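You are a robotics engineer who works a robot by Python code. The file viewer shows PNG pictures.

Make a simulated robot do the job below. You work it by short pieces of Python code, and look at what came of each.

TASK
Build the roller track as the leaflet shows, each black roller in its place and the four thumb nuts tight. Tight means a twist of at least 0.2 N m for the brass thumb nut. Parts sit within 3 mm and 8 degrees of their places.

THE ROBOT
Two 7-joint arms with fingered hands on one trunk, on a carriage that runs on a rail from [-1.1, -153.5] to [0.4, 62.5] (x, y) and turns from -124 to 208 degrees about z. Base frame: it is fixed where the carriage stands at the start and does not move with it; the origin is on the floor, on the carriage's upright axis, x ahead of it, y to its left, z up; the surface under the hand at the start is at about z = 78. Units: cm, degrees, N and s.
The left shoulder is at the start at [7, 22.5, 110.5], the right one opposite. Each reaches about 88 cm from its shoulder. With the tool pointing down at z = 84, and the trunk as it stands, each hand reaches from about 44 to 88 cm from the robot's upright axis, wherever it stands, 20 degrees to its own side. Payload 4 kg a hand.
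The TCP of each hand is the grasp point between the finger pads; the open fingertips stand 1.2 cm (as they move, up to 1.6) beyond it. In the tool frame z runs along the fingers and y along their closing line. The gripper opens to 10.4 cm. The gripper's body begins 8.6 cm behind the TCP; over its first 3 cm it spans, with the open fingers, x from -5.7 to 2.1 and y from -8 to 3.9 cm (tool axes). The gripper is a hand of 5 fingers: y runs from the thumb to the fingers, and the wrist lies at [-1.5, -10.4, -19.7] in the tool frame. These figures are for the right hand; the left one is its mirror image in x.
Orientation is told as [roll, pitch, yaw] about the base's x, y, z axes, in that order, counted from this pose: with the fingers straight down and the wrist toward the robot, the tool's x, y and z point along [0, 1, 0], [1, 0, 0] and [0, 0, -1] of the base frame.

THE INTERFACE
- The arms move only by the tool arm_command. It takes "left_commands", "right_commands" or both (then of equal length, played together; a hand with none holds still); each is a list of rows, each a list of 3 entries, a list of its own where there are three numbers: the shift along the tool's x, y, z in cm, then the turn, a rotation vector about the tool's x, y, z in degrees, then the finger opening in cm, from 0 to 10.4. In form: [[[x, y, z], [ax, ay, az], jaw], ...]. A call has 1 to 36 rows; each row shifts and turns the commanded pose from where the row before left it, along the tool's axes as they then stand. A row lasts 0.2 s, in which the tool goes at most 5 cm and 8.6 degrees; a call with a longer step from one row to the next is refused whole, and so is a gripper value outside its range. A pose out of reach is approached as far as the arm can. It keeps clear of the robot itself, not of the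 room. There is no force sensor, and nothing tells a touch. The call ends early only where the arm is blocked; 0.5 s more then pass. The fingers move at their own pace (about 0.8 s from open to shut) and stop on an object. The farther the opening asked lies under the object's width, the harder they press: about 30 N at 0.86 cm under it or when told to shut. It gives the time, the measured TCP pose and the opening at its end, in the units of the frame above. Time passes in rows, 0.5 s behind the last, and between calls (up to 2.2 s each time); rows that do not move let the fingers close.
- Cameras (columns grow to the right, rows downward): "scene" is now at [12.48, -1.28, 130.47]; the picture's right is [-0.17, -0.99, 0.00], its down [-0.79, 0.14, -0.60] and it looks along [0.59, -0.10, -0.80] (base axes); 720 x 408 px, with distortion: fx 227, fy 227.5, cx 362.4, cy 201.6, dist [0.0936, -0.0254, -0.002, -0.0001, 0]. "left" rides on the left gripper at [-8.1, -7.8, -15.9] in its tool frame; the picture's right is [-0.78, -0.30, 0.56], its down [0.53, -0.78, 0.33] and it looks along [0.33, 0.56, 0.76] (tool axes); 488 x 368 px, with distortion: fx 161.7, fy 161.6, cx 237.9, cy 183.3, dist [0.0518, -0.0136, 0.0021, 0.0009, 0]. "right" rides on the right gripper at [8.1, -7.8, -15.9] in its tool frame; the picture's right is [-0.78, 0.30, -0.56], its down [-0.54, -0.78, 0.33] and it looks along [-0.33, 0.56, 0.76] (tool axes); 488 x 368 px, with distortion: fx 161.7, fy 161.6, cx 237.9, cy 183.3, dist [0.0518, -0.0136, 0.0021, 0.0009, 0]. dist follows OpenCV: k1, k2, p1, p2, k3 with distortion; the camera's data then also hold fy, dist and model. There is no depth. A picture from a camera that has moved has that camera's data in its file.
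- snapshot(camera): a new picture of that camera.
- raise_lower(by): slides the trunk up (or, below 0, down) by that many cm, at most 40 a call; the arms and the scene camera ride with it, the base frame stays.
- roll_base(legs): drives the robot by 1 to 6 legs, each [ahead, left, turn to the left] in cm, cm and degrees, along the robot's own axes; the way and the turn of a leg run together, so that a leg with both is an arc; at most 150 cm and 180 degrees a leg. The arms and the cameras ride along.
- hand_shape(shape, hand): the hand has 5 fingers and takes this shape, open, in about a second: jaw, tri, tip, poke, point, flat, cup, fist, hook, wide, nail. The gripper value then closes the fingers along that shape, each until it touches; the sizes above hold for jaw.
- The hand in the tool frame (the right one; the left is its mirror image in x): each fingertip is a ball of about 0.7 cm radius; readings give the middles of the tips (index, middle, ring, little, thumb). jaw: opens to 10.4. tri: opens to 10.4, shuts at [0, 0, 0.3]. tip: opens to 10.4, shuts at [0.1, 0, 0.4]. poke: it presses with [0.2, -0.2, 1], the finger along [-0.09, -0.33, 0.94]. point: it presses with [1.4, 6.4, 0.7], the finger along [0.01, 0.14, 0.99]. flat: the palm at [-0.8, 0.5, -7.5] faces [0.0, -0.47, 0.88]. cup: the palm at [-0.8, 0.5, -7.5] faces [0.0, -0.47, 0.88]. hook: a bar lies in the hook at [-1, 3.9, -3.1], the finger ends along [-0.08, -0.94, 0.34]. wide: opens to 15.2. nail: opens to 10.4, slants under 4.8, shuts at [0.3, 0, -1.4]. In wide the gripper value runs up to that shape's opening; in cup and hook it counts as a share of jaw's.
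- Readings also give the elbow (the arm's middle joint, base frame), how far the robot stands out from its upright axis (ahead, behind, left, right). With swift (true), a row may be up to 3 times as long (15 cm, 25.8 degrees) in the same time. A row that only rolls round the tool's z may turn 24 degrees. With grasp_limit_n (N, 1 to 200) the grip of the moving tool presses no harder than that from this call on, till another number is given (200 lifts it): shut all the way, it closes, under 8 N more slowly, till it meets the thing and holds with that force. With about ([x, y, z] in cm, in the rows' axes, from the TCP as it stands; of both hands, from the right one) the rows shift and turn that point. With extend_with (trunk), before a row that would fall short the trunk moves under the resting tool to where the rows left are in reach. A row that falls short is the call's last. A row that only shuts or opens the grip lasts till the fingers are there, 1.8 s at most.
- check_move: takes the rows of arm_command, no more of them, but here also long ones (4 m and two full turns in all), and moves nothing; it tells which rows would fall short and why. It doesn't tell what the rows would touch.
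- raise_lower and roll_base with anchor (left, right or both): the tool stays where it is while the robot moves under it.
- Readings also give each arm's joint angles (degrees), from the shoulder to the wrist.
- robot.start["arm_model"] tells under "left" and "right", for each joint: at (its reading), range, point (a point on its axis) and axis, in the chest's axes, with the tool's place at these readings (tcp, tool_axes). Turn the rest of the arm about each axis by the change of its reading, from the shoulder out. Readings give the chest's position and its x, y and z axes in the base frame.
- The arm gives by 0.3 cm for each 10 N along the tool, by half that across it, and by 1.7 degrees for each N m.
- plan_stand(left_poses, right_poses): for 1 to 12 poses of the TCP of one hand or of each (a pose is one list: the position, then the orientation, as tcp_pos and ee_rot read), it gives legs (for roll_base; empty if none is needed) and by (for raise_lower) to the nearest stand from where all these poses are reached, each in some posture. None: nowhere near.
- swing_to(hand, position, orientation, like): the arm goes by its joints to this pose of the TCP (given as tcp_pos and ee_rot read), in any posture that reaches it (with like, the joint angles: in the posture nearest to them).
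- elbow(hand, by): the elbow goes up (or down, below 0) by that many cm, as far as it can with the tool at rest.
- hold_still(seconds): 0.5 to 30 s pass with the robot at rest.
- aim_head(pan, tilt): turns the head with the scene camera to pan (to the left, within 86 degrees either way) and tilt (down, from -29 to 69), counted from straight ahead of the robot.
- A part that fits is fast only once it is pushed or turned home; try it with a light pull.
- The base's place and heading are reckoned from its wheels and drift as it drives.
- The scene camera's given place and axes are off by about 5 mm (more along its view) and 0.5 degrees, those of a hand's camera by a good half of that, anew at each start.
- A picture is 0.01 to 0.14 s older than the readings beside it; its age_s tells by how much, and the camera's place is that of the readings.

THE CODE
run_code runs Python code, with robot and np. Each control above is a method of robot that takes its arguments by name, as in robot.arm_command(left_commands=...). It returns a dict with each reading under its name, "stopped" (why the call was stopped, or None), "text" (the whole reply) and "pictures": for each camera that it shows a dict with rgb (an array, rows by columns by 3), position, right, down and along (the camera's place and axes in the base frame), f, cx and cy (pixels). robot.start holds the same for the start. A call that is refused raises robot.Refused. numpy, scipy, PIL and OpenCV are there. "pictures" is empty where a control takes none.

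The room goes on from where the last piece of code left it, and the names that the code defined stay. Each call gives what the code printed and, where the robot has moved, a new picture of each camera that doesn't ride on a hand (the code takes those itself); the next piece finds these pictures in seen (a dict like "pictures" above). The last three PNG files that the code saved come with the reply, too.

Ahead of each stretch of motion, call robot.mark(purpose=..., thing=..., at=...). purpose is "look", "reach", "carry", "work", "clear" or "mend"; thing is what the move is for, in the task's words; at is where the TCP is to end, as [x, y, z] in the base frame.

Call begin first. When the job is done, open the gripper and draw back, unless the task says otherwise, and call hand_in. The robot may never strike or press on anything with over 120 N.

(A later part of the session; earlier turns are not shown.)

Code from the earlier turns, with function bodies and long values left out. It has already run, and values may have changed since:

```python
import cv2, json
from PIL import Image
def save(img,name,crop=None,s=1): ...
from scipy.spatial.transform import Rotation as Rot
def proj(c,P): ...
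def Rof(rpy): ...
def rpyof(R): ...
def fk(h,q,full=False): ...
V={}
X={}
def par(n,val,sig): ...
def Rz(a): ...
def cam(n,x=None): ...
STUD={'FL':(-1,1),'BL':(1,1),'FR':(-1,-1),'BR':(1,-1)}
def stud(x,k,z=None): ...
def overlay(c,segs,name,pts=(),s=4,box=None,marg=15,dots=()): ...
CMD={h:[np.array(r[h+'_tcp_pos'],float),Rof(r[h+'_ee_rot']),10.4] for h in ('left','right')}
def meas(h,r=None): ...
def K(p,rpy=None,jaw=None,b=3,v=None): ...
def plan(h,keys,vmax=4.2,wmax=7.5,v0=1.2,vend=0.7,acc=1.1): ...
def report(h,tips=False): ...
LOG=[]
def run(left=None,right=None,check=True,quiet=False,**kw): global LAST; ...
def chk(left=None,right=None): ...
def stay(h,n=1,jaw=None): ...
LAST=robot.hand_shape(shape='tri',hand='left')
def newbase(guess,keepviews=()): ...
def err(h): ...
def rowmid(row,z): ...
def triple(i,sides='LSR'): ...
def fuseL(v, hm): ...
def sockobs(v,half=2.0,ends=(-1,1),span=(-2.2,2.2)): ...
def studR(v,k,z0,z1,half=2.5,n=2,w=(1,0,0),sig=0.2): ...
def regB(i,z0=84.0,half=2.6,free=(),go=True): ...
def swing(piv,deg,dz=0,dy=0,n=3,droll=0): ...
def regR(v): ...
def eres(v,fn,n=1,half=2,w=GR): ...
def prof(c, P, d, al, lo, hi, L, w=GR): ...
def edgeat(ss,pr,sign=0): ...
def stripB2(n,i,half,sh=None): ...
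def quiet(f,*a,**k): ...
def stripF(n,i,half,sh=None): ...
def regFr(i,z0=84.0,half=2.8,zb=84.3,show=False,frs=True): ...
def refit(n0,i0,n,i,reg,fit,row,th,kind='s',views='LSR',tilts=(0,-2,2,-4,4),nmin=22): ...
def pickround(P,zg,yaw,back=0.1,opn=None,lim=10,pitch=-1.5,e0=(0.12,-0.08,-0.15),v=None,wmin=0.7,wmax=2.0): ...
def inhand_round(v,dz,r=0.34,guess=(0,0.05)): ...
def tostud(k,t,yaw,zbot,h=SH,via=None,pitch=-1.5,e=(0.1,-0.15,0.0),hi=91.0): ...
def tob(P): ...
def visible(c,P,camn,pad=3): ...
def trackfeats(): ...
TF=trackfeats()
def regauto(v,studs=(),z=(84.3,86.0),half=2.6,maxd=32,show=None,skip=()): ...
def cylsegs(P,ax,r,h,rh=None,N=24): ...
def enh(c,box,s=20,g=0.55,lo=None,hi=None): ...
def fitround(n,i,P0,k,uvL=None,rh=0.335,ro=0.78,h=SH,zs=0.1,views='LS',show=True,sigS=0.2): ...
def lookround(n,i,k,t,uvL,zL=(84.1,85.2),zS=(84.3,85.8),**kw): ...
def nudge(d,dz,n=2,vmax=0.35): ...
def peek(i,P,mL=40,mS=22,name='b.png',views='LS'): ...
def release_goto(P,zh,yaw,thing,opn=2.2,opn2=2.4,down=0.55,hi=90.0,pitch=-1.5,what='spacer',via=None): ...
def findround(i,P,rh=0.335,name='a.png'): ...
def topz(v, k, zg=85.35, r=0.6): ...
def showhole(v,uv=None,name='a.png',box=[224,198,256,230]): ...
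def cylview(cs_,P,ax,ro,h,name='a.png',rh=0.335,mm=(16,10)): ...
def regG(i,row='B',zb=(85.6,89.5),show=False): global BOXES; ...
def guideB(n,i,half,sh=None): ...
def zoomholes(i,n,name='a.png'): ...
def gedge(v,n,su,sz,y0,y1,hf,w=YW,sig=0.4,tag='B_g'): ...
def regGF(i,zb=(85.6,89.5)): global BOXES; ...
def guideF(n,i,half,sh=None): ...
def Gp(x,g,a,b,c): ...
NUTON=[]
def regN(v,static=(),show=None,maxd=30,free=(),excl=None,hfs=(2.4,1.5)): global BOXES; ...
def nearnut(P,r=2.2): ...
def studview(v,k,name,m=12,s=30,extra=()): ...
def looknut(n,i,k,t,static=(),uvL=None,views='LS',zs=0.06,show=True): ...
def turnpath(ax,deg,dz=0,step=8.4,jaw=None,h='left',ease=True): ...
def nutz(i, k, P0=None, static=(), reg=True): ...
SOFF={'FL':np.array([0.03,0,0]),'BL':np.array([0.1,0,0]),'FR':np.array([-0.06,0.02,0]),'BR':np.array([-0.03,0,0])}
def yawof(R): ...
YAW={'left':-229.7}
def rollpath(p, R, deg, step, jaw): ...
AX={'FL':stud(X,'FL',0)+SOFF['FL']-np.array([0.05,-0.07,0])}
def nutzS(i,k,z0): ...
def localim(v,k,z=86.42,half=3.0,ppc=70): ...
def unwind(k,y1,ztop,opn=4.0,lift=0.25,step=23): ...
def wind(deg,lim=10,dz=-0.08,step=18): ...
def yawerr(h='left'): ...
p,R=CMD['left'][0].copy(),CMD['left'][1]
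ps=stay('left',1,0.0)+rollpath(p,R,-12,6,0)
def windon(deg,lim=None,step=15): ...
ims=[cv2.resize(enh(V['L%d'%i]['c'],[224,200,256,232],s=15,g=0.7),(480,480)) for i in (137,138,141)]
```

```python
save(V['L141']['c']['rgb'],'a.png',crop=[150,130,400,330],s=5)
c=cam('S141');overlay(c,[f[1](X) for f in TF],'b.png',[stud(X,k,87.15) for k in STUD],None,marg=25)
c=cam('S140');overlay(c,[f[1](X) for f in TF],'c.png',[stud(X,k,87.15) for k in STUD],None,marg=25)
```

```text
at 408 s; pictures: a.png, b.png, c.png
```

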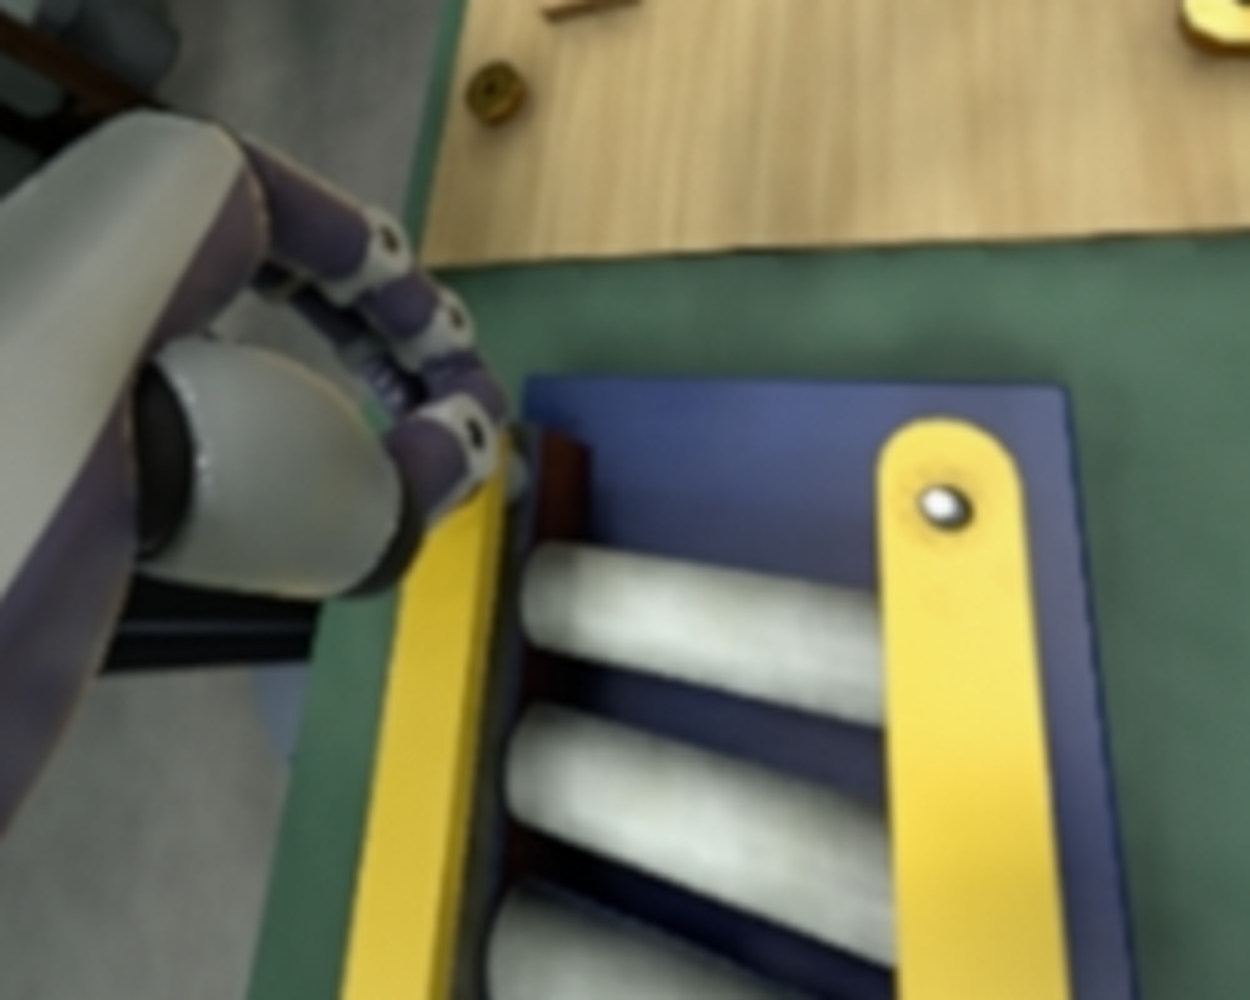

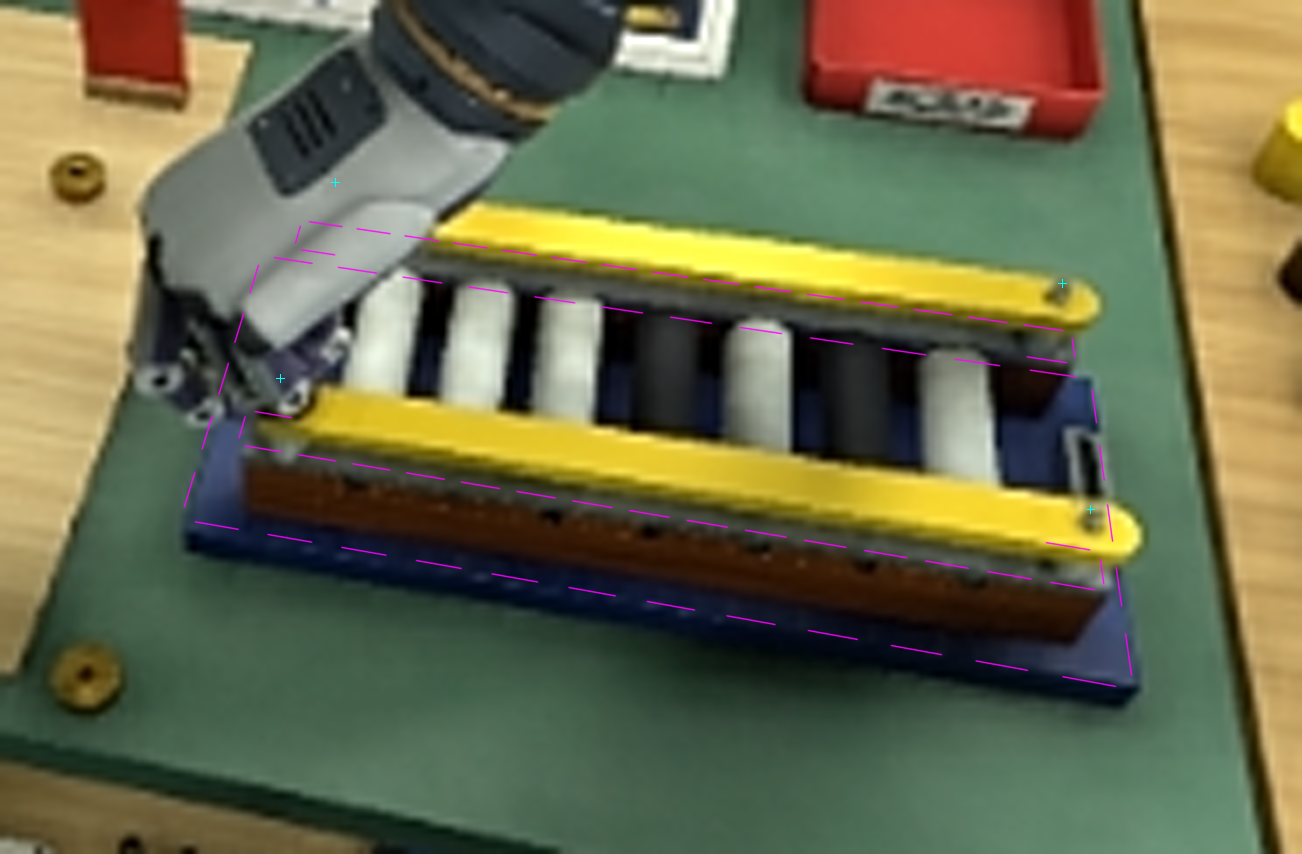

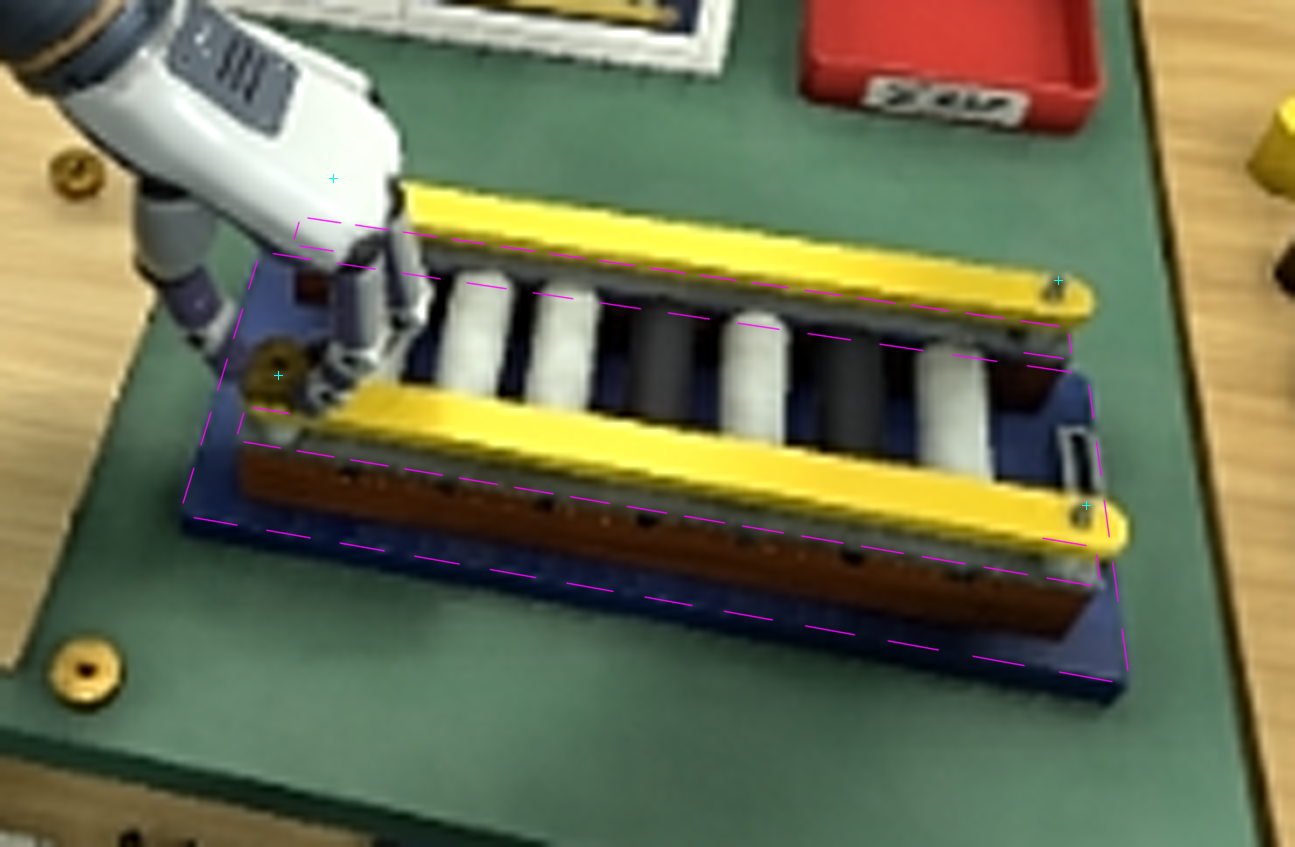

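```python
robot.mark(purpose='mend',thing='brass thumb nut',at=[45.6,-14.4,88.0])
p0=CMD['left'][0].copy();R0=Rof([0,0,YAW['left']])
run([(p0+[0.05,0.15,0.05],R0,4.4)],quiet=True);report('left',True)
pA=np.array([45.62,-14.4,88.15])
run([(pA,R0,4.4)]+rollpath(pA,R0,-70-YAW['left'],23,4.4),quiet=True);YAW['left']=-70;report('left',True)
triple(142)
peek(142,stud(X,'FL',87.6),mL=35,mS=18,name='a.png')
c=cam('S142');overlay(c,[f[1](X) for f in TF],'b.png',[stud(X,k,87.15) for k in STUD],None,marg=25)
```

```text
left t 409.3 pos [ 45.75 -14.17  87.79] rpy [  0.2  -0.1 122. ] w 5.07 | err [-0.17 -0.04  0.05] [-0.02  0.22  0.  ] | q [102, 14, -111, 92, 112, -108, -164] chest [-0.19, -24.33, 110.3] 
  tips [[-0.79, 2.86, 0.39], [0.94, 2.93, 0.4], [2.51, -0.68, -5.55], [3.58, -0.77, -6.26], [0.31, -3.74, 0.23]]
left t 412.6 pos [ 45.56 -14.46  88.12] rpy [  0.   -0.3 -70.2] w 4.5 | err [-0.06 -0.06 -0.03] [-0.28 -0.1  -0.2 ] | q [123, 42, -136, 119, 112, -23, -14] chest [-0.13, -24.29, 110.43] 
  tips [[-0.79, 2.86, 0.39], [0.94, 2.93, 0.4], [2.57, -0.71, -5.47], [3.53, -0.99, -6.14], [0.0, -3.02, 0.25]]
at 413 s; pictures: scene, a.png, b.png
```

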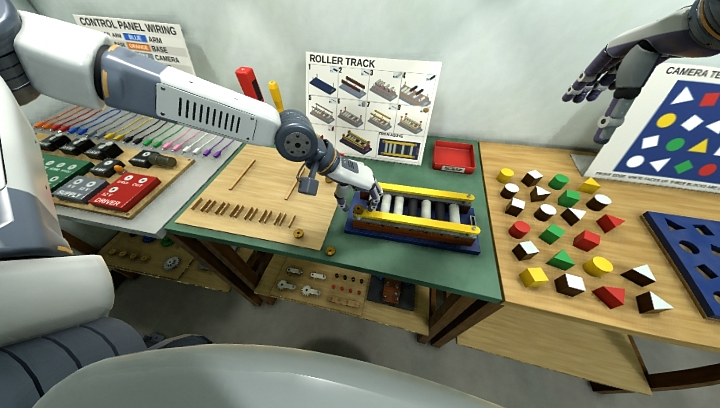

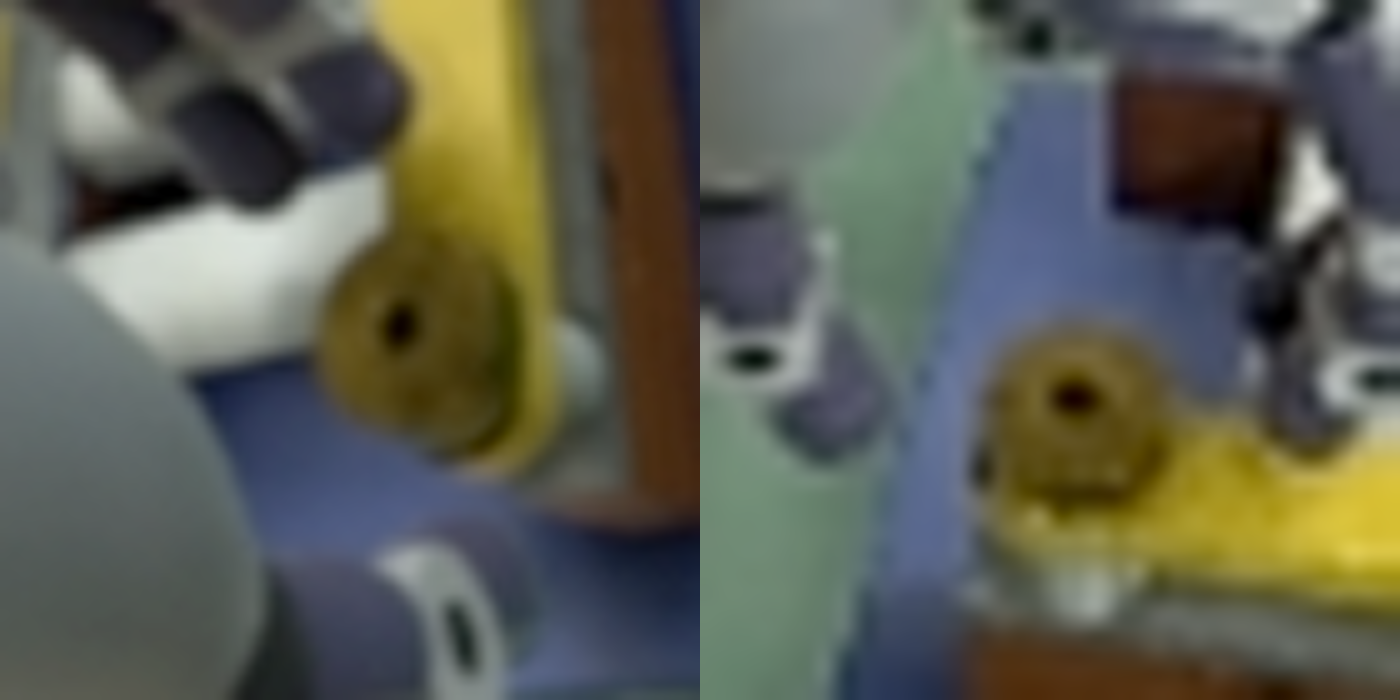

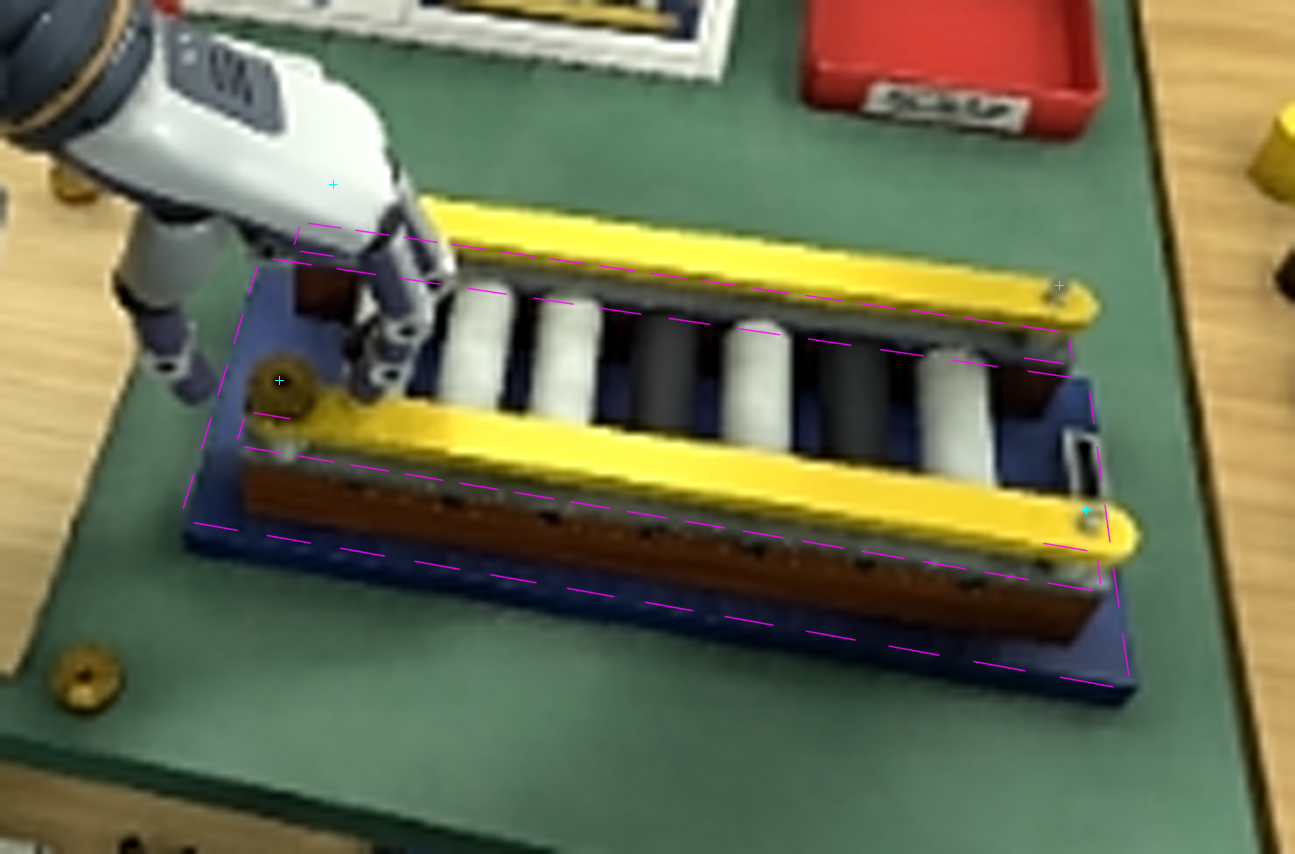

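```python
from scipy.optimize import least_squares
REG=[((-7,-3.2),(-16.2,-6),86.2),((-7,-3.2),(-6,3),86.2),((-7,-3.2),(3,9),86.2),((3.5,7),(-16.2,-6),86.1),((3.5,7),(-6,2),86.1),((-0.5,3),(-12.5,-1.5),83.5),((-0.5,3),(1.5,6),83.5),((-9,-3),(15,19),79.8),((-9,-5.8),(-19,-14),79.8)]
def Bq(q,U): return np.c_[q[:2]+(U[:,:2]@Rz(q[2])[:2,:2].T),U[:,2]]
def samp(img,c,P):
    uv=proj(c,P).astype(np.float32);return np.stack([cv2.remap(img[...,k],uv[:,0:1],uv[:,1:2],cv2.INTER_CUBIC)[:,0] for k in range(3)],-1)
def trackbase(vref,qref,v,q0,regs=None,show=True):
    c0,c1=cam(vref),cam(v);I0,I1=[cv2.GaussianBlur(np.sqrt(c['rgb'].astype(np.float32)),(0,0),0.7) for c in (c0,c1)]
    Us=[]
    for (u0,u1),(v0,v1),z in (REG if regs is None else regs):
        uu,vv=np.meshgrid(np.arange(u0,u1,0.22),np.arange(v0,v1,0.22));Us.append(np.c_[uu.ravel(),vv.ravel(),np.full(uu.size,z)])
    nrm=lambda a:(a-a.mean(0))/(a.std()+1e-6)
    nrm=lambda a:(a-a.mean(0))/np.sqrt(((a-a.mean(0))**2).mean())
    T=[nrm(samp(I0,c0,Bq(qref,U))) for U in Us];use=list(range(len(Us)));q=np.array(q0,float)
    for it in range(2):
        f=lambda q:np.concatenate([(nrm(samp(I1,c1,Bq(q,Us[j])))-T[j]).ravel() for j in use])
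        J=lambda q:np.stack([(f(q+d)-f(q-d))/(2*d.sum()) for d in np.diag([0.06,0.06,0.25])],1)
        q=least_squares(f,q,jac=J,loss='soft_l1',f_scale=0.15,x_scale=[1,1,4]).x
        e=[np.sqrt(np.mean((nrm(samp(I1,c1,Bq(q,Us[j])))-T[j])**2)) for j in range(len(Us))];use=[j for j in range(len(Us)) if e[j]<max(0.33,1.6*np.median(e)) and e[j]<0.6]
    if show: print(v,'base',q,'shift',q-qref,'rms',np.round(e,2))
    return q
B0=X['base'].copy()
for v in ('S127','S130','S133','S137','S141','S142'): q=trackbase('S140',B0,v,B0)
```

```text
S127 base [ 50.99 -27.79   0.67] shift [-0.03 -0.02  0.03] rms [0.1  0.09 0.08 0.06 0.06 0.02 0.03 0.2  0.07]
S130 base [ 51.06 -27.78   0.58] shift [ 0.04 -0.01 -0.06] rms [0.09 0.11 0.11 0.11 1.14 0.06 0.02 0.46 0.07]
S133 base [ 51.03 -27.78   0.67] shift [ 0.01 -0.01  0.03] rms [0.14 0.24 0.24 0.16 0.14 0.19 0.15 0.54 0.08]
S137 base [ 51.03 -27.79   0.65] shift [ 0.01 -0.02  0.02] rms [0.14 0.24 0.25 0.13 0.12 0.18 0.13 0.52 0.07]
S141 base [ 50.81 -27.88   1.67] shift [-0.21 -0.11  1.03] rms [0.17 0.28 0.25 0.14 0.14 0.17 0.15 0.58 0.1 ]
S142 base [ 50.82 -27.89   1.61] shift [-0.2  -0.12  0.97] rms [0.13 0.13 0.13 0.14 0.12 0.08 0.09 0.35 0.09]
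at 413 s; pictures: none, as the robot has not moved
```

```python
BREF=('S140',B0.copy())
newbase(q);X['base']=q.copy();par('base',q,[.05,.05,.1])
nutz(142,'FL',P0=stud(X,'FL',87.6),static=('n1','n2','n3'));nutzS(142,'FL',87.65)
AX['FL']=stud(X,'FL',0)+SOFF['FL']-np.array([0.02,-0.05,0]);print(AX['FL'])
```

```text
L142 reg n 36 med 0.72 [ 0.12  0.06  0.06  0.03 -0.1   0.02] [0.04 0.05 0.06] []
uv [242.49 214.14] nut top z 87.74 side miss -0.04 hand z 88.18 exec [ 0.09 -0.07  0.03] in hand [-0.26  0.03  0.45]
S nut top z 87.65 side 0.0
[ 45.47 -14.5    0.  ]
at 413 s; pictures: none, as the robot has not moved
```

```python
robot.mark(purpose='work',thing='brass thumb nut',at=[45.5,-14.5,87.7])
def tw(tag=''):
    t=np.array(LAST['left_fingertips']);p,R=meas('left')
    print(tag,'yaw',round(YAW['left'],1),'lag %.2f'%yawerr(),'err',err('left'),'w',LAST['left_grip_width'],'idx',t[0].tolist(),'mid',t[1].tolist(),'th',t[4].tolist());return t
R0=Rof([0,0,YAW['left']]);pA=np.r_[AX['FL'][:2]+[-0.02,0.04],87.75]
run([(pA+[0,0,0.1],R0,3.4),(pA,R0,3.2),(pA,R0,0)],grasp_limit_n=30,quiet=True);tw('grip')
def twist(deg,step=3):
    p,R=CMD['left'][0].copy(),CMD['left'][1];run(rollpath(p,R,-deg,step,0),quiet=True);YAW['left']-=deg;return tw()
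triple(143,'LS')
t=twist(6)
if t[4,0]>-0.3: t=twist(6)
triple(144,'LS');q=trackbase(*BREF,'S144',X['base'])
ims=[cv2.resize(enh(V['L%d'%i]['c'],[220,196,260,236],s=15,g=0.7),(600,600)) for i in (143,144)];Image.fromarray(np.hstack(ims)).save('b.png')
```

```text
grip yaw -70 lag -0.20 err [ 0.01 -0.1  -0.07] w 2.13 idx [-0.88, 1.66, 0.46] mid [0.85, 1.55, 0.53] th [0.08, -2.3, 0.21]
 yaw -76 lag 0.40 err [ 0.42 -0.08 -0.06] w 1.32 idx [-1.3, 1.34, 0.45] mid [0.82, 1.25, 0.29] th [-0.55, -1.55, 0.22]
S144 base [ 50.77 -27.88   1.8 ] shift [-0.25 -0.11  1.16] rms [0.14 0.14 0.16 0.13 0.16 0.07 0.09 0.29 0.07]
at 415 s; pictures: scene, b.png
```

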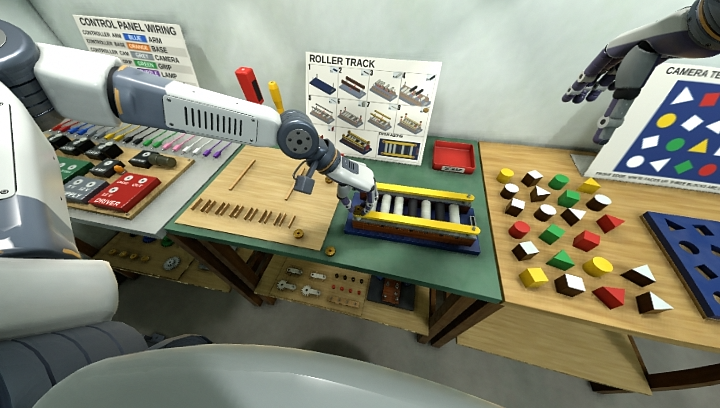

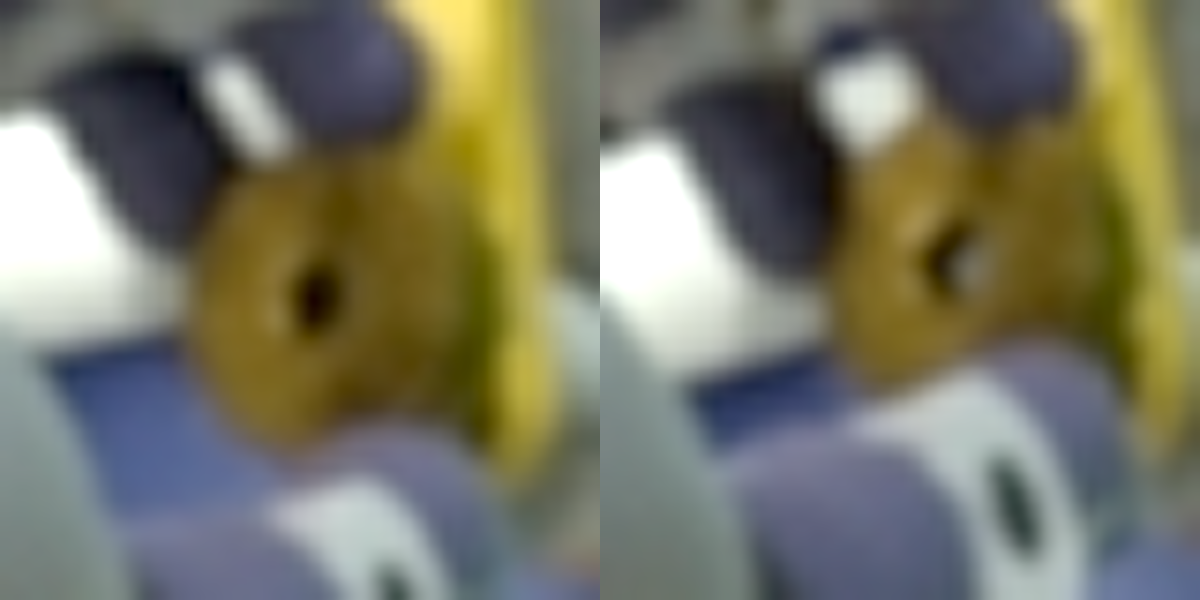

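```python
print([k for k in LAST if 'chest' in k],[LAST[k] for k in LAST if 'chest' in k])
for h,pc,Rc,(pm,Rm),q in LOG[-34:]:
    pf,Rf=fk(h,np.array(q,float))[:2]
    print('yaw %7.1f'%rpyof(Rc)[2],'meas-cmd',Rot.from_matrix(Rm@Rc.T).as_rotvec(degrees=True),'meas-fk',Rot.from_matrix(Rm@Rf.T).as_rotvec(degrees=True),'pos m-c',pm-pc,'m-fk',pm-pf)
```

```text
['chest position', 'chest axes'] [[-0.01, -24.39, 110.54], [[1.0, 0.0029, -0.0013], [-0.0029, 1.0, 0.0], [0.0013, 0.0, 1.0]]]
yaw     2.7 meas-cmd [-0.22 -0.04 -0.37] meas-fk [ 0.06 -0.03  0.24] pos m-c [-0.09 -0.08  0.14] m-fk [ -0.1  -24.08 110.64]
yaw     3.1 meas-cmd [-0.36  0.07 -0.21] meas-fk [-0.05 -0.02  0.21] pos m-c [-0.   -0.13 -0.01] m-fk [ -0.09 -24.22 110.65]
yaw     3.0 meas-cmd [-0.36  0.07 -0.13] meas-fk [-0.    0.05  0.28] pos m-c [-0.18  0.02 -0.06] m-fk [ -0.14 -24.03 110.65]
yaw     2.8 meas-cmd [-0.26  0.08  0.13] meas-fk [-0.01  0.06  0.32] pos m-c [-0.15 -0.1   0.07] m-fk [ -0.16 -24.09 110.83]
yaw     3.0 meas-cmd [-0.36  0.07 -0.1 ] meas-fk [-0.02 -0.05  0.3 ] pos m-c [-0.12 -0.05 -0.03] m-fk [ -0.16 -24.07 110.72]
yaw     3.0 meas-cmd [-0.36  0.07 -0.1 ] meas-fk [0.02 0.03 0.25] pos m-c [-0.18 -0.24 -0.14] m-fk [ -0.15 -24.26 110.65]
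yaw     3.1 meas-cmd [-0.36  0.07 -0.25] meas-fk [0.   0.08 0.28] pos m-c [-0.03  0.06 -0.22] m-fk [ -0.05 -24.04 110.57]
yaw     3.1 meas-cmd [-0.35 -0.03 -0.25] meas-fk [ 0.02 -0.09  0.29] pos m-c [-0.16  0.01  0.17] m-fk [ -0.16 -24.04 110.76]
yaw     3.1 meas-cmd [-0.36  0.07 -0.25] meas-fk [0.01 0.08 0.22] pos m-c [-0.14 -0.21 -0.01] m-fk [ -0.19 -24.21 110.67]
yaw   -90.0 meas-cmd [-0.2 -0.1 -0.4] meas-fk [0.14 0.03 0.08] pos m-c [ 0.01 -0.12 -0.24] m-fk [ -0.18 -24.19 110.48]
yaw   -89.9 meas-cmd [-0.05  0.1  -0.45] meas-fk [0.12 0.   0.17] pos m-c [-0.01 -0.11 -0.12] m-fk [ -0.05 -24.17 110.59]
yaw   -89.9 meas-cmd [-0.05  0.1  -0.45] meas-fk [0.11 0.1  0.2 ] pos m-c [-0.01 -0.09 -0.15] m-fk [ -0.08 -24.16 110.57]
yaw   -89.7 meas-cmd [-0.1 -0.1 -0.1] meas-fk [ 0.04 -0.14  0.1 ] pos m-c [-0.18 -0.04 -0.05] m-fk [ -0.29 -24.17 110.52]
yaw   -89.7 meas-cmd [-0.1 -0.1 -0.1] meas-fk [-0.04 -0.07  0.08] pos m-c [-0.01  0.03 -0.11] m-fk [ -0.19 -24.11 110.52]
yaw   -89.7 meas-cmd [-0.1 -0.2 -0.1] meas-fk [ 0.02 -0.11  0.12] pos m-c [-0.02 -0.11  0.1 ] m-fk [ -0.09 -24.18 110.54]
yaw   130.3 meas-cmd [-0.14  0.01 -0.1 ] meas-fk [ 0.18 -0.1   0.24] pos m-c [ 0.01 -0.03  0.06] m-fk [ -0.24 -24.11 110.3 ]
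yaw   130.3 meas-cmd [-0.21  0.09 -0.1 ] meas-fk [-0.01  0.01  0.18] pos m-c [ 0.11  0.06 -0.28] m-fk [ -0.16 -23.99 110.32]
yaw    70.0 meas-cmd [ 0.12 -0.26 -0.4 ] meas-fk [ 0.01 -0.    0.11] pos m-c [-0.01 -0.1  -0.14] m-fk [ -0.22 -24.2  110.68]
yaw    70.0 meas-cmd [ 0.15 -0.16 -0.5 ] meas-fk [0.12 0.13 0.11] pos m-c [-0.04 -0.11 -0.15] m-fk [ -0.28 -24.17 110.62]
yaw   130.0 meas-cmd [-0.32  0.38 -0.7 ] meas-fk [-0.03 -0.01  0.21] pos m-c [-0.05 -0.11 -0.06] m-fk [ -0.17 -24.16 110.71]
yaw    70.0 meas-cmd [-0.29 -0.21 -0.5 ] meas-fk [-0.11  0.04  0.06] pos m-c [-0.03  0.06  0.07] m-fk [ -0.16 -24.1  110.56]
yaw   130.0 meas-cmd [-0.05  0.22 -0.4 ] meas-fk [ 0.01 -0.09  0.2 ] pos m-c [-0.12  0.02 -0.05] m-fk [ -0.23 -24.11 110.78]
yaw    70.0 meas-cmd [-0.2  -0.25 -0.2 ] meas-fk [0.   0.03 0.08] pos m-c [0.   0.07 0.03] m-fk [ -0.21 -24.06 110.52]
yaw   130.0 meas-cmd [-0.22 -0.05 -0.4 ] meas-fk [ 0.03 -0.12  0.03] pos m-c [-0.1   0.12  0.03] m-fk [ -0.22 -24.04 110.31]
yaw    70.0 meas-cmd [-0.2  -0.25 -0.2 ] meas-fk [-0.01 -0.03  0.06] pos m-c [ 0.11 -0.02 -0.04] m-fk [ -0.11 -24.18 110.81]
yaw   130.0 meas-cmd [-0.06  0.08  0.2 ] meas-fk [-0.03  0.02  0.31] pos m-c [ 0.07 -0.08 -0.09] m-fk [ -0.08 -24.13 110.39]
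yaw   118.0 meas-cmd [-0.09  0.18 -0.1 ] meas-fk [0.08 0.06 0.27] pos m-c [ 0.11 -0.04 -0.09] m-fk [ -0.07 -24.21 110.5 ]
yaw    70.0 meas-cmd [0.03 0.09 0.1 ] meas-fk [-0.02 -0.01  0.31] pos m-c [ 0.07  0.03 -0.12] m-fk [ -0.13 -24.08 110.45]
yaw   -90.0 meas-cmd [-0.3 -0.4 -0.2] meas-fk [0.02 0.03 0.38] pos m-c [0.09 0.03 0.04] m-fk [ -0.03 -24.08 110.56]
yaw   122.0 meas-cmd [0.29 0.3  0.  ] meas-fk [0.02 0.1  0.11] pos m-c [ 0.21  0.44 -0.14] m-fk [  0.03 -24.02 110.3 ]
yaw   122.0 meas-cmd [-0.02  0.22  0.  ] meas-fk [0.06 0.09 0.08] pos m-c [-0.17 -0.04  0.05] m-fk [ -0.2  -24.16 110.44]
yaw   -70.0 meas-cmd [-0.28 -0.1  -0.2 ] meas-fk [-0.03 -0.07  0.21] pos m-c [-0.06 -0.06 -0.03] m-fk [ -0.15 -24.1  110.49]
yaw   -70.0 meas-cmd [-0.28 -0.1  -0.2 ] meas-fk [-0.01  0.04  0.18] pos m-c [ 0.01 -0.1  -0.07] m-fk [ -0.2  -24.15 110.53]
yaw   -76.0 meas-cmd [-0.31 -0.39  0.4 ] meas-fk [0.02 0.02 0.14] pos m-c [ 0.42 -0.08 -0.06] m-fk [ -0.04 -24.23 110.4 ]
at 415 s; pictures: none, as the robot has not moved
```

```python
r=robot.snapshot(camera='left');print([k for k in r]);print(r['text'][:1500])
nutz(143,'FL',P0=stud(X,'FL',87.6),static=('n1','n2','n3'));nutzS(143,'FL',87.65)
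X['base']=q.copy();par('base',q,[.05,.05,.1])
nutz(144,'FL',P0=stud(X,'FL',87.6),static=('n1','n2','n3'));nutzS(144,'FL',87.65)
peek(143,stud(X,'FL',87.6),mL=45,mS=18,name='a.png');peek(144,stud(X,'FL',87.6),mL=45,mS=18,name='b.png')
```

```text
['stopped', 'text', 'taken', 'pictures']
taken
L143 reg n 35 med 0.76 [ 0.07  0.01 -0.04 -0.   -0.08  0.01] [0.04 0.04 0.06] []
uv [240.77 215.42] nut top z 87.59 side miss -0.0 hand z 87.8 exec [ 0.17 -0.16  0.05] in hand [-0.1  -0.11  0.2 ]
S nut top z 87.63 side -0.05
Traceback (most recent call last):
  File "code219", line 3, in <module>
    X['base']=q.copy();par('base',q,[.05,.05,.1])
                       ~~~^^^^^^^^^^^^^^^^^^^^^^^
  File "code9", line 8, in par
    val=np.atleast_1d(np.array(val,float));X[n]=val.copy();PR[n]=(val.copy(),np.broadcast_to(np.array(sig,float),val.shape).copy())
                                                                             ~~~~~~~~~~~~~~~^^^^^^^^^^^^^^^^^^^^^^^^^^^^^^^
ValueError: operands could not be broadcast together with remapped shapes [original->remapped]: (3,)  and requested shape (7,)
at 415 s; pictures: none, as the robot has not moved
```

```python
def setbase(qq): par('base',np.array(qq,float)[:3],[.05,.05,.1])
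setbase([50.8,-27.89,1.7]);setbase(trackbase(*BREF,'S144',X['base']))
nutz(144,'FL',P0=stud(X,'FL',87.6),static=('n1','n2','n3'));nutzS(144,'FL',87.65)
peek(143,stud(X,'FL',87.6),mL=45,mS=18,name='a.png');peek(144,stud(X,'FL',87.6),mL=45,mS=18,name='b.png')
```

```text
S144 base [ 50.77 -27.88   1.79] shift [-0.25 -0.11  1.15] rms [0.14 0.14 0.16 0.13 0.16 0.07 0.09 0.29 0.07]
L144 reg n 37 med 0.49 [ 0.11  0.06  0.1   0.08 -0.05 -0.01] [0.04 0.04 0.06] []
uv [242.29 212.79] nut top z 87.77 side miss 0.04 hand z 87.69 exec [ 0.44  0.02 -0.06] in hand [-0.48 -0.03 -0.08]
S nut top z 87.63 side -0.05
at 415 s; pictures: a.png, b.png
```

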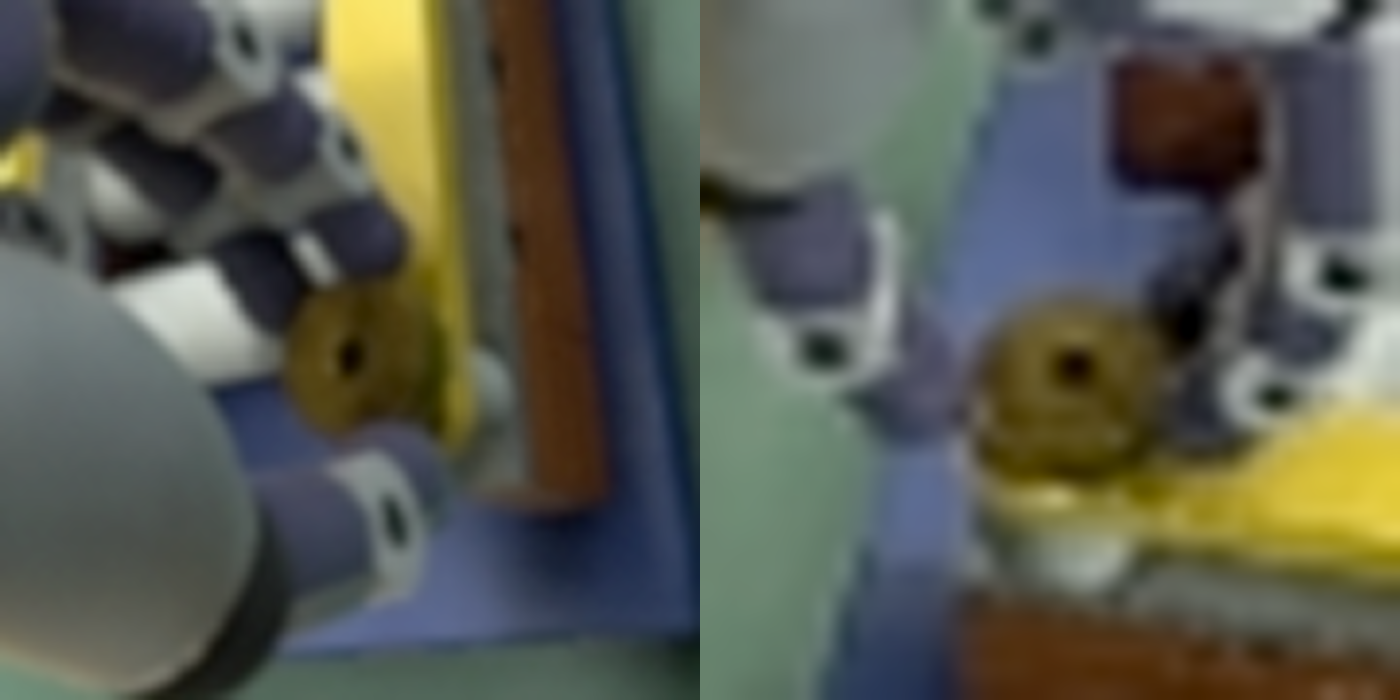

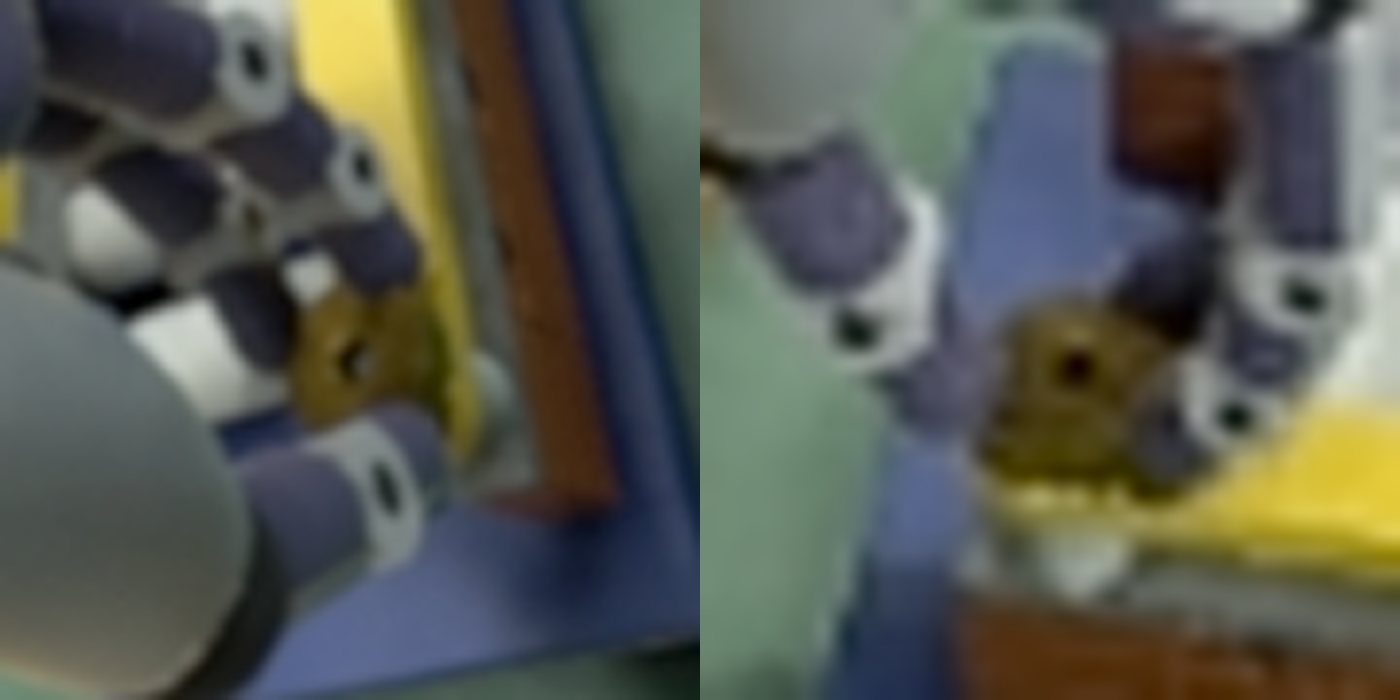

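```python
t=twist(5,2.5)
triple(145,'LS');qq=trackbase(*BREF,'S145',X['base'])
ims=[cv2.resize(enh(V['L%d'%i]['c'],[220,196,260,236],s=15,g=0.7),(600,600)) for i in (144,145)];Image.fromarray(np.hstack(ims)).save('b.png');report('left')
```

```text
yaw -81 lag 0.30 err [0.17 0.01 0.04] w 1.33 idx [-1.24, 1.3, 0.4] mid [0.83, 1.31, 0.4] th [-0.18, -1.45, 0.23]
S145 base [ 50.76 -27.88   1.81] shift [-0.26 -0.11  1.17] rms [0.13 0.14 0.15 0.13 0.16 0.07 0.08 0.24 0.07]
left t 416.3 pos [ 45.62 -14.45  87.79] rpy [  0.4  -0.3 -80.7] w 1.33 | err [0.17 0.01 0.04] [-0.23 -0.44  0.3 ] | q [112, 47, -123, 116, 116, -34, -30] chest [-0.29, -24.28, 110.37]
at 416 s; pictures: scene, b.png
```

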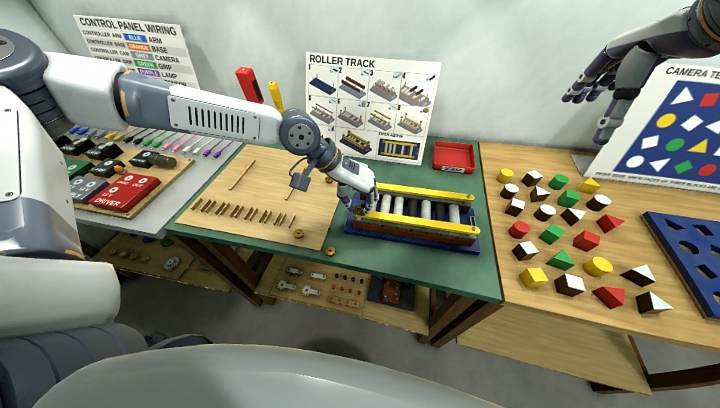

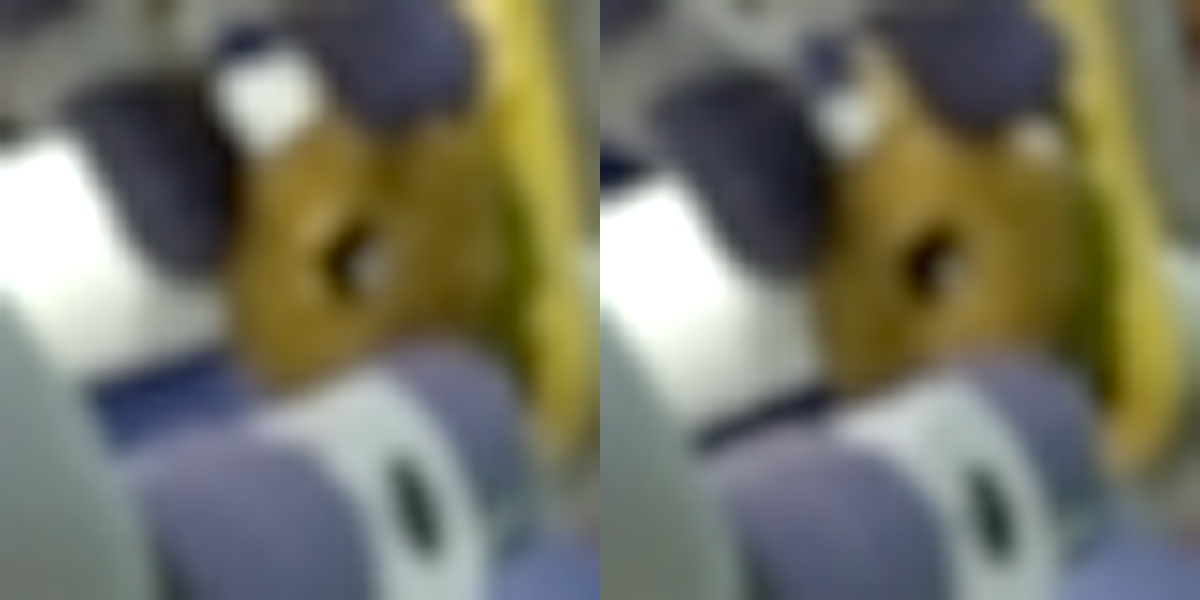

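```python
for j in range(3):
    t=twist(10,3.4)
    if t[4,0]<-0.5 or yawerr()>0.75 or np.hypot(*err('left')[:2])>0.45: break
triple(146,'LS');qq=trackbase(*BREF,'S146',X['base'])
ims=[cv2.resize(enh(V['L%d'%i]['c'],[220,196,260,236],s=15,g=0.7),(600,600)) for i in (145,146)];Image.fromarray(np.hstack(ims)).save('b.png');report('left')
```

```text
yaw -91 lag 0.70 err [ 0.3  -0.02 -0.03] w 1.37 idx [-1.05, 1.49, 0.39] mid [1.03, 1.12, 0.27] th [-0.53, -1.59, 0.08]
S146 base [ 50.79 -27.89   1.71] shift [-0.23 -0.12  1.07] rms [0.14 0.15 0.16 0.13 0.15 0.07 0.09 0.22 0.06]
left t 417.3 pos [ 45.75 -14.48  87.72] rpy [  0.2  -0.3 -90.3] w 1.37 | err [ 0.3  -0.02 -0.03] [-0.3 -0.2  0.7] | q [107, 47, -117, 112, 122, -42, -44] chest [-0.11, -24.35, 110.54]
at 417 s; pictures: scene, b.png
```

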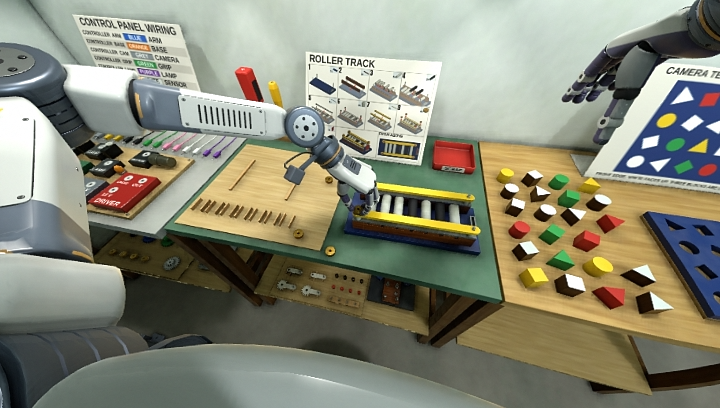

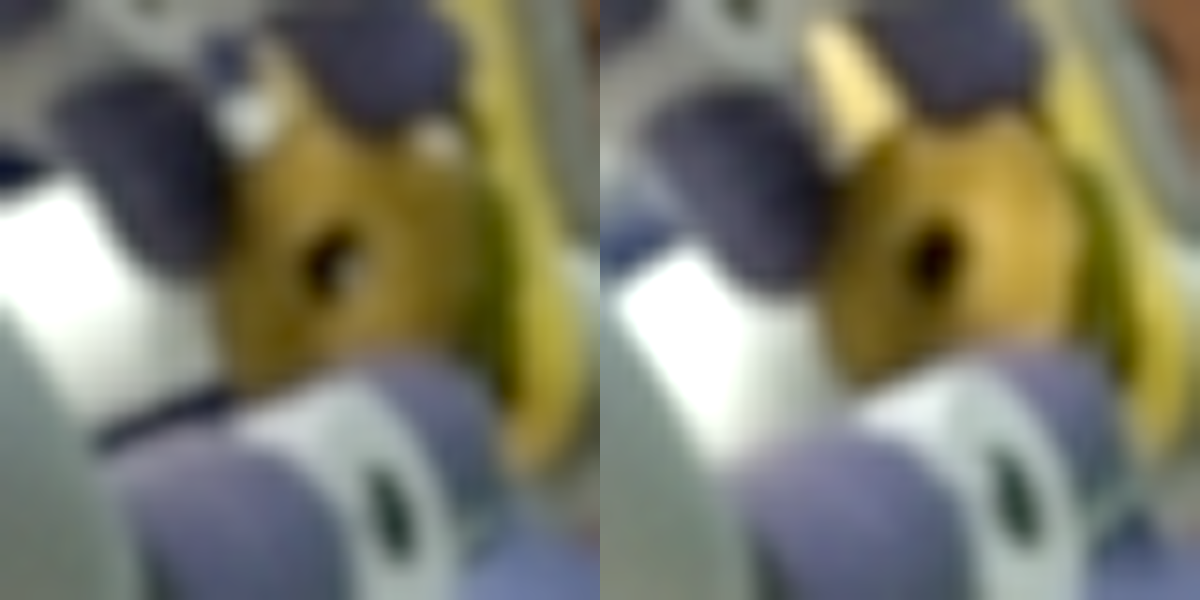

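```python
setbase(qq);NUTON.append('FL')
def leave_goto(P,zh,yaw,thing,opn=3.8,opn2=3.4,hi=91.0,via=None,what='brass thumb nut'):
    p0,R_=CMD['left'][0].copy(),CMD['left'][1]
    robot.mark(purpose='clear',thing=what,at=[round(float(a),1) for a in [p0[0],p0[1],hi]])
    run([(p0,R_,opn)],quiet=True)
    T=np.array([P[0],P[1],zh])-np.array([0.08,-0.08,-0.15]);d=T-p0;d[2]=0;u=d/np.linalg.norm(d)
    ks=[K([p0[0],p0[1],89.6],b=0.4,v=2.0),K(np.r_[(p0+u*1.5)[:2],hi],b=1.2)]+(via or [])+[K(np.r_[(T-u*0.3)[:2],hi-3],[0,0,yaw],opn2,b=2.5),K(T)]
    ps=plan('left',ks,v0=0.7,vend=0.5)
    assert 'every row is in reach' in chk(ps)
    robot.mark(purpose='reach',thing=thing,at=[round(float(P[0]),1),round(float(P[1]),1),round(float(P[2]),1)])
    run(ps);YAW['left']=yaw
leave_goto(X['n1'],82.3,0,'second brass thumb nut',via=[K([55.5,-5.0,91.0],[0,0,-35],b=3)])
P=findround(147,X['n1'],rh=0.28);save(V['L147']['c']['rgb'],'b.png',s=2);print(trackbase(*BREF,'S147',X['base']))
```

```text
18 rows: every row is in reach
left fingertips at the last pose, as now bent (base frame): [[63.6, -2.0, 82.0], [63.6, -0.2, 82.1], [60.3, 1.4, 88.0], [60.2, 2.5, 88.6], [58.3, -1.1, 82.1]]
left t 422.9 pos [61.09 -1.16 82.56] rpy [-0.1  0.2  0.1] w 3.34 | err [ 0.04 -0.12  0.11] [-0.1  0.2  0.1] | q [103, 47, -122, 102, 56, -48, 73] chest [-0.05, -24.3, 110.37] 
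old [61.13 -1.12 79.97] L blob [61.05 -1.17 79.97] L rim [61.04 -1.18 79.97] 0.296 0.038 S [61.23 -1.3  79.97]
S147 base [ 50.78 -27.88   1.77] shift [-0.25 -0.11  1.13] rms [0.11 0.13 0.21 0.13 0.14 0.07 0.09 0.68 0.09]
[ 50.78 -27.88   1.77]
at 423 s; pictures: scene, a.png, b.png
```

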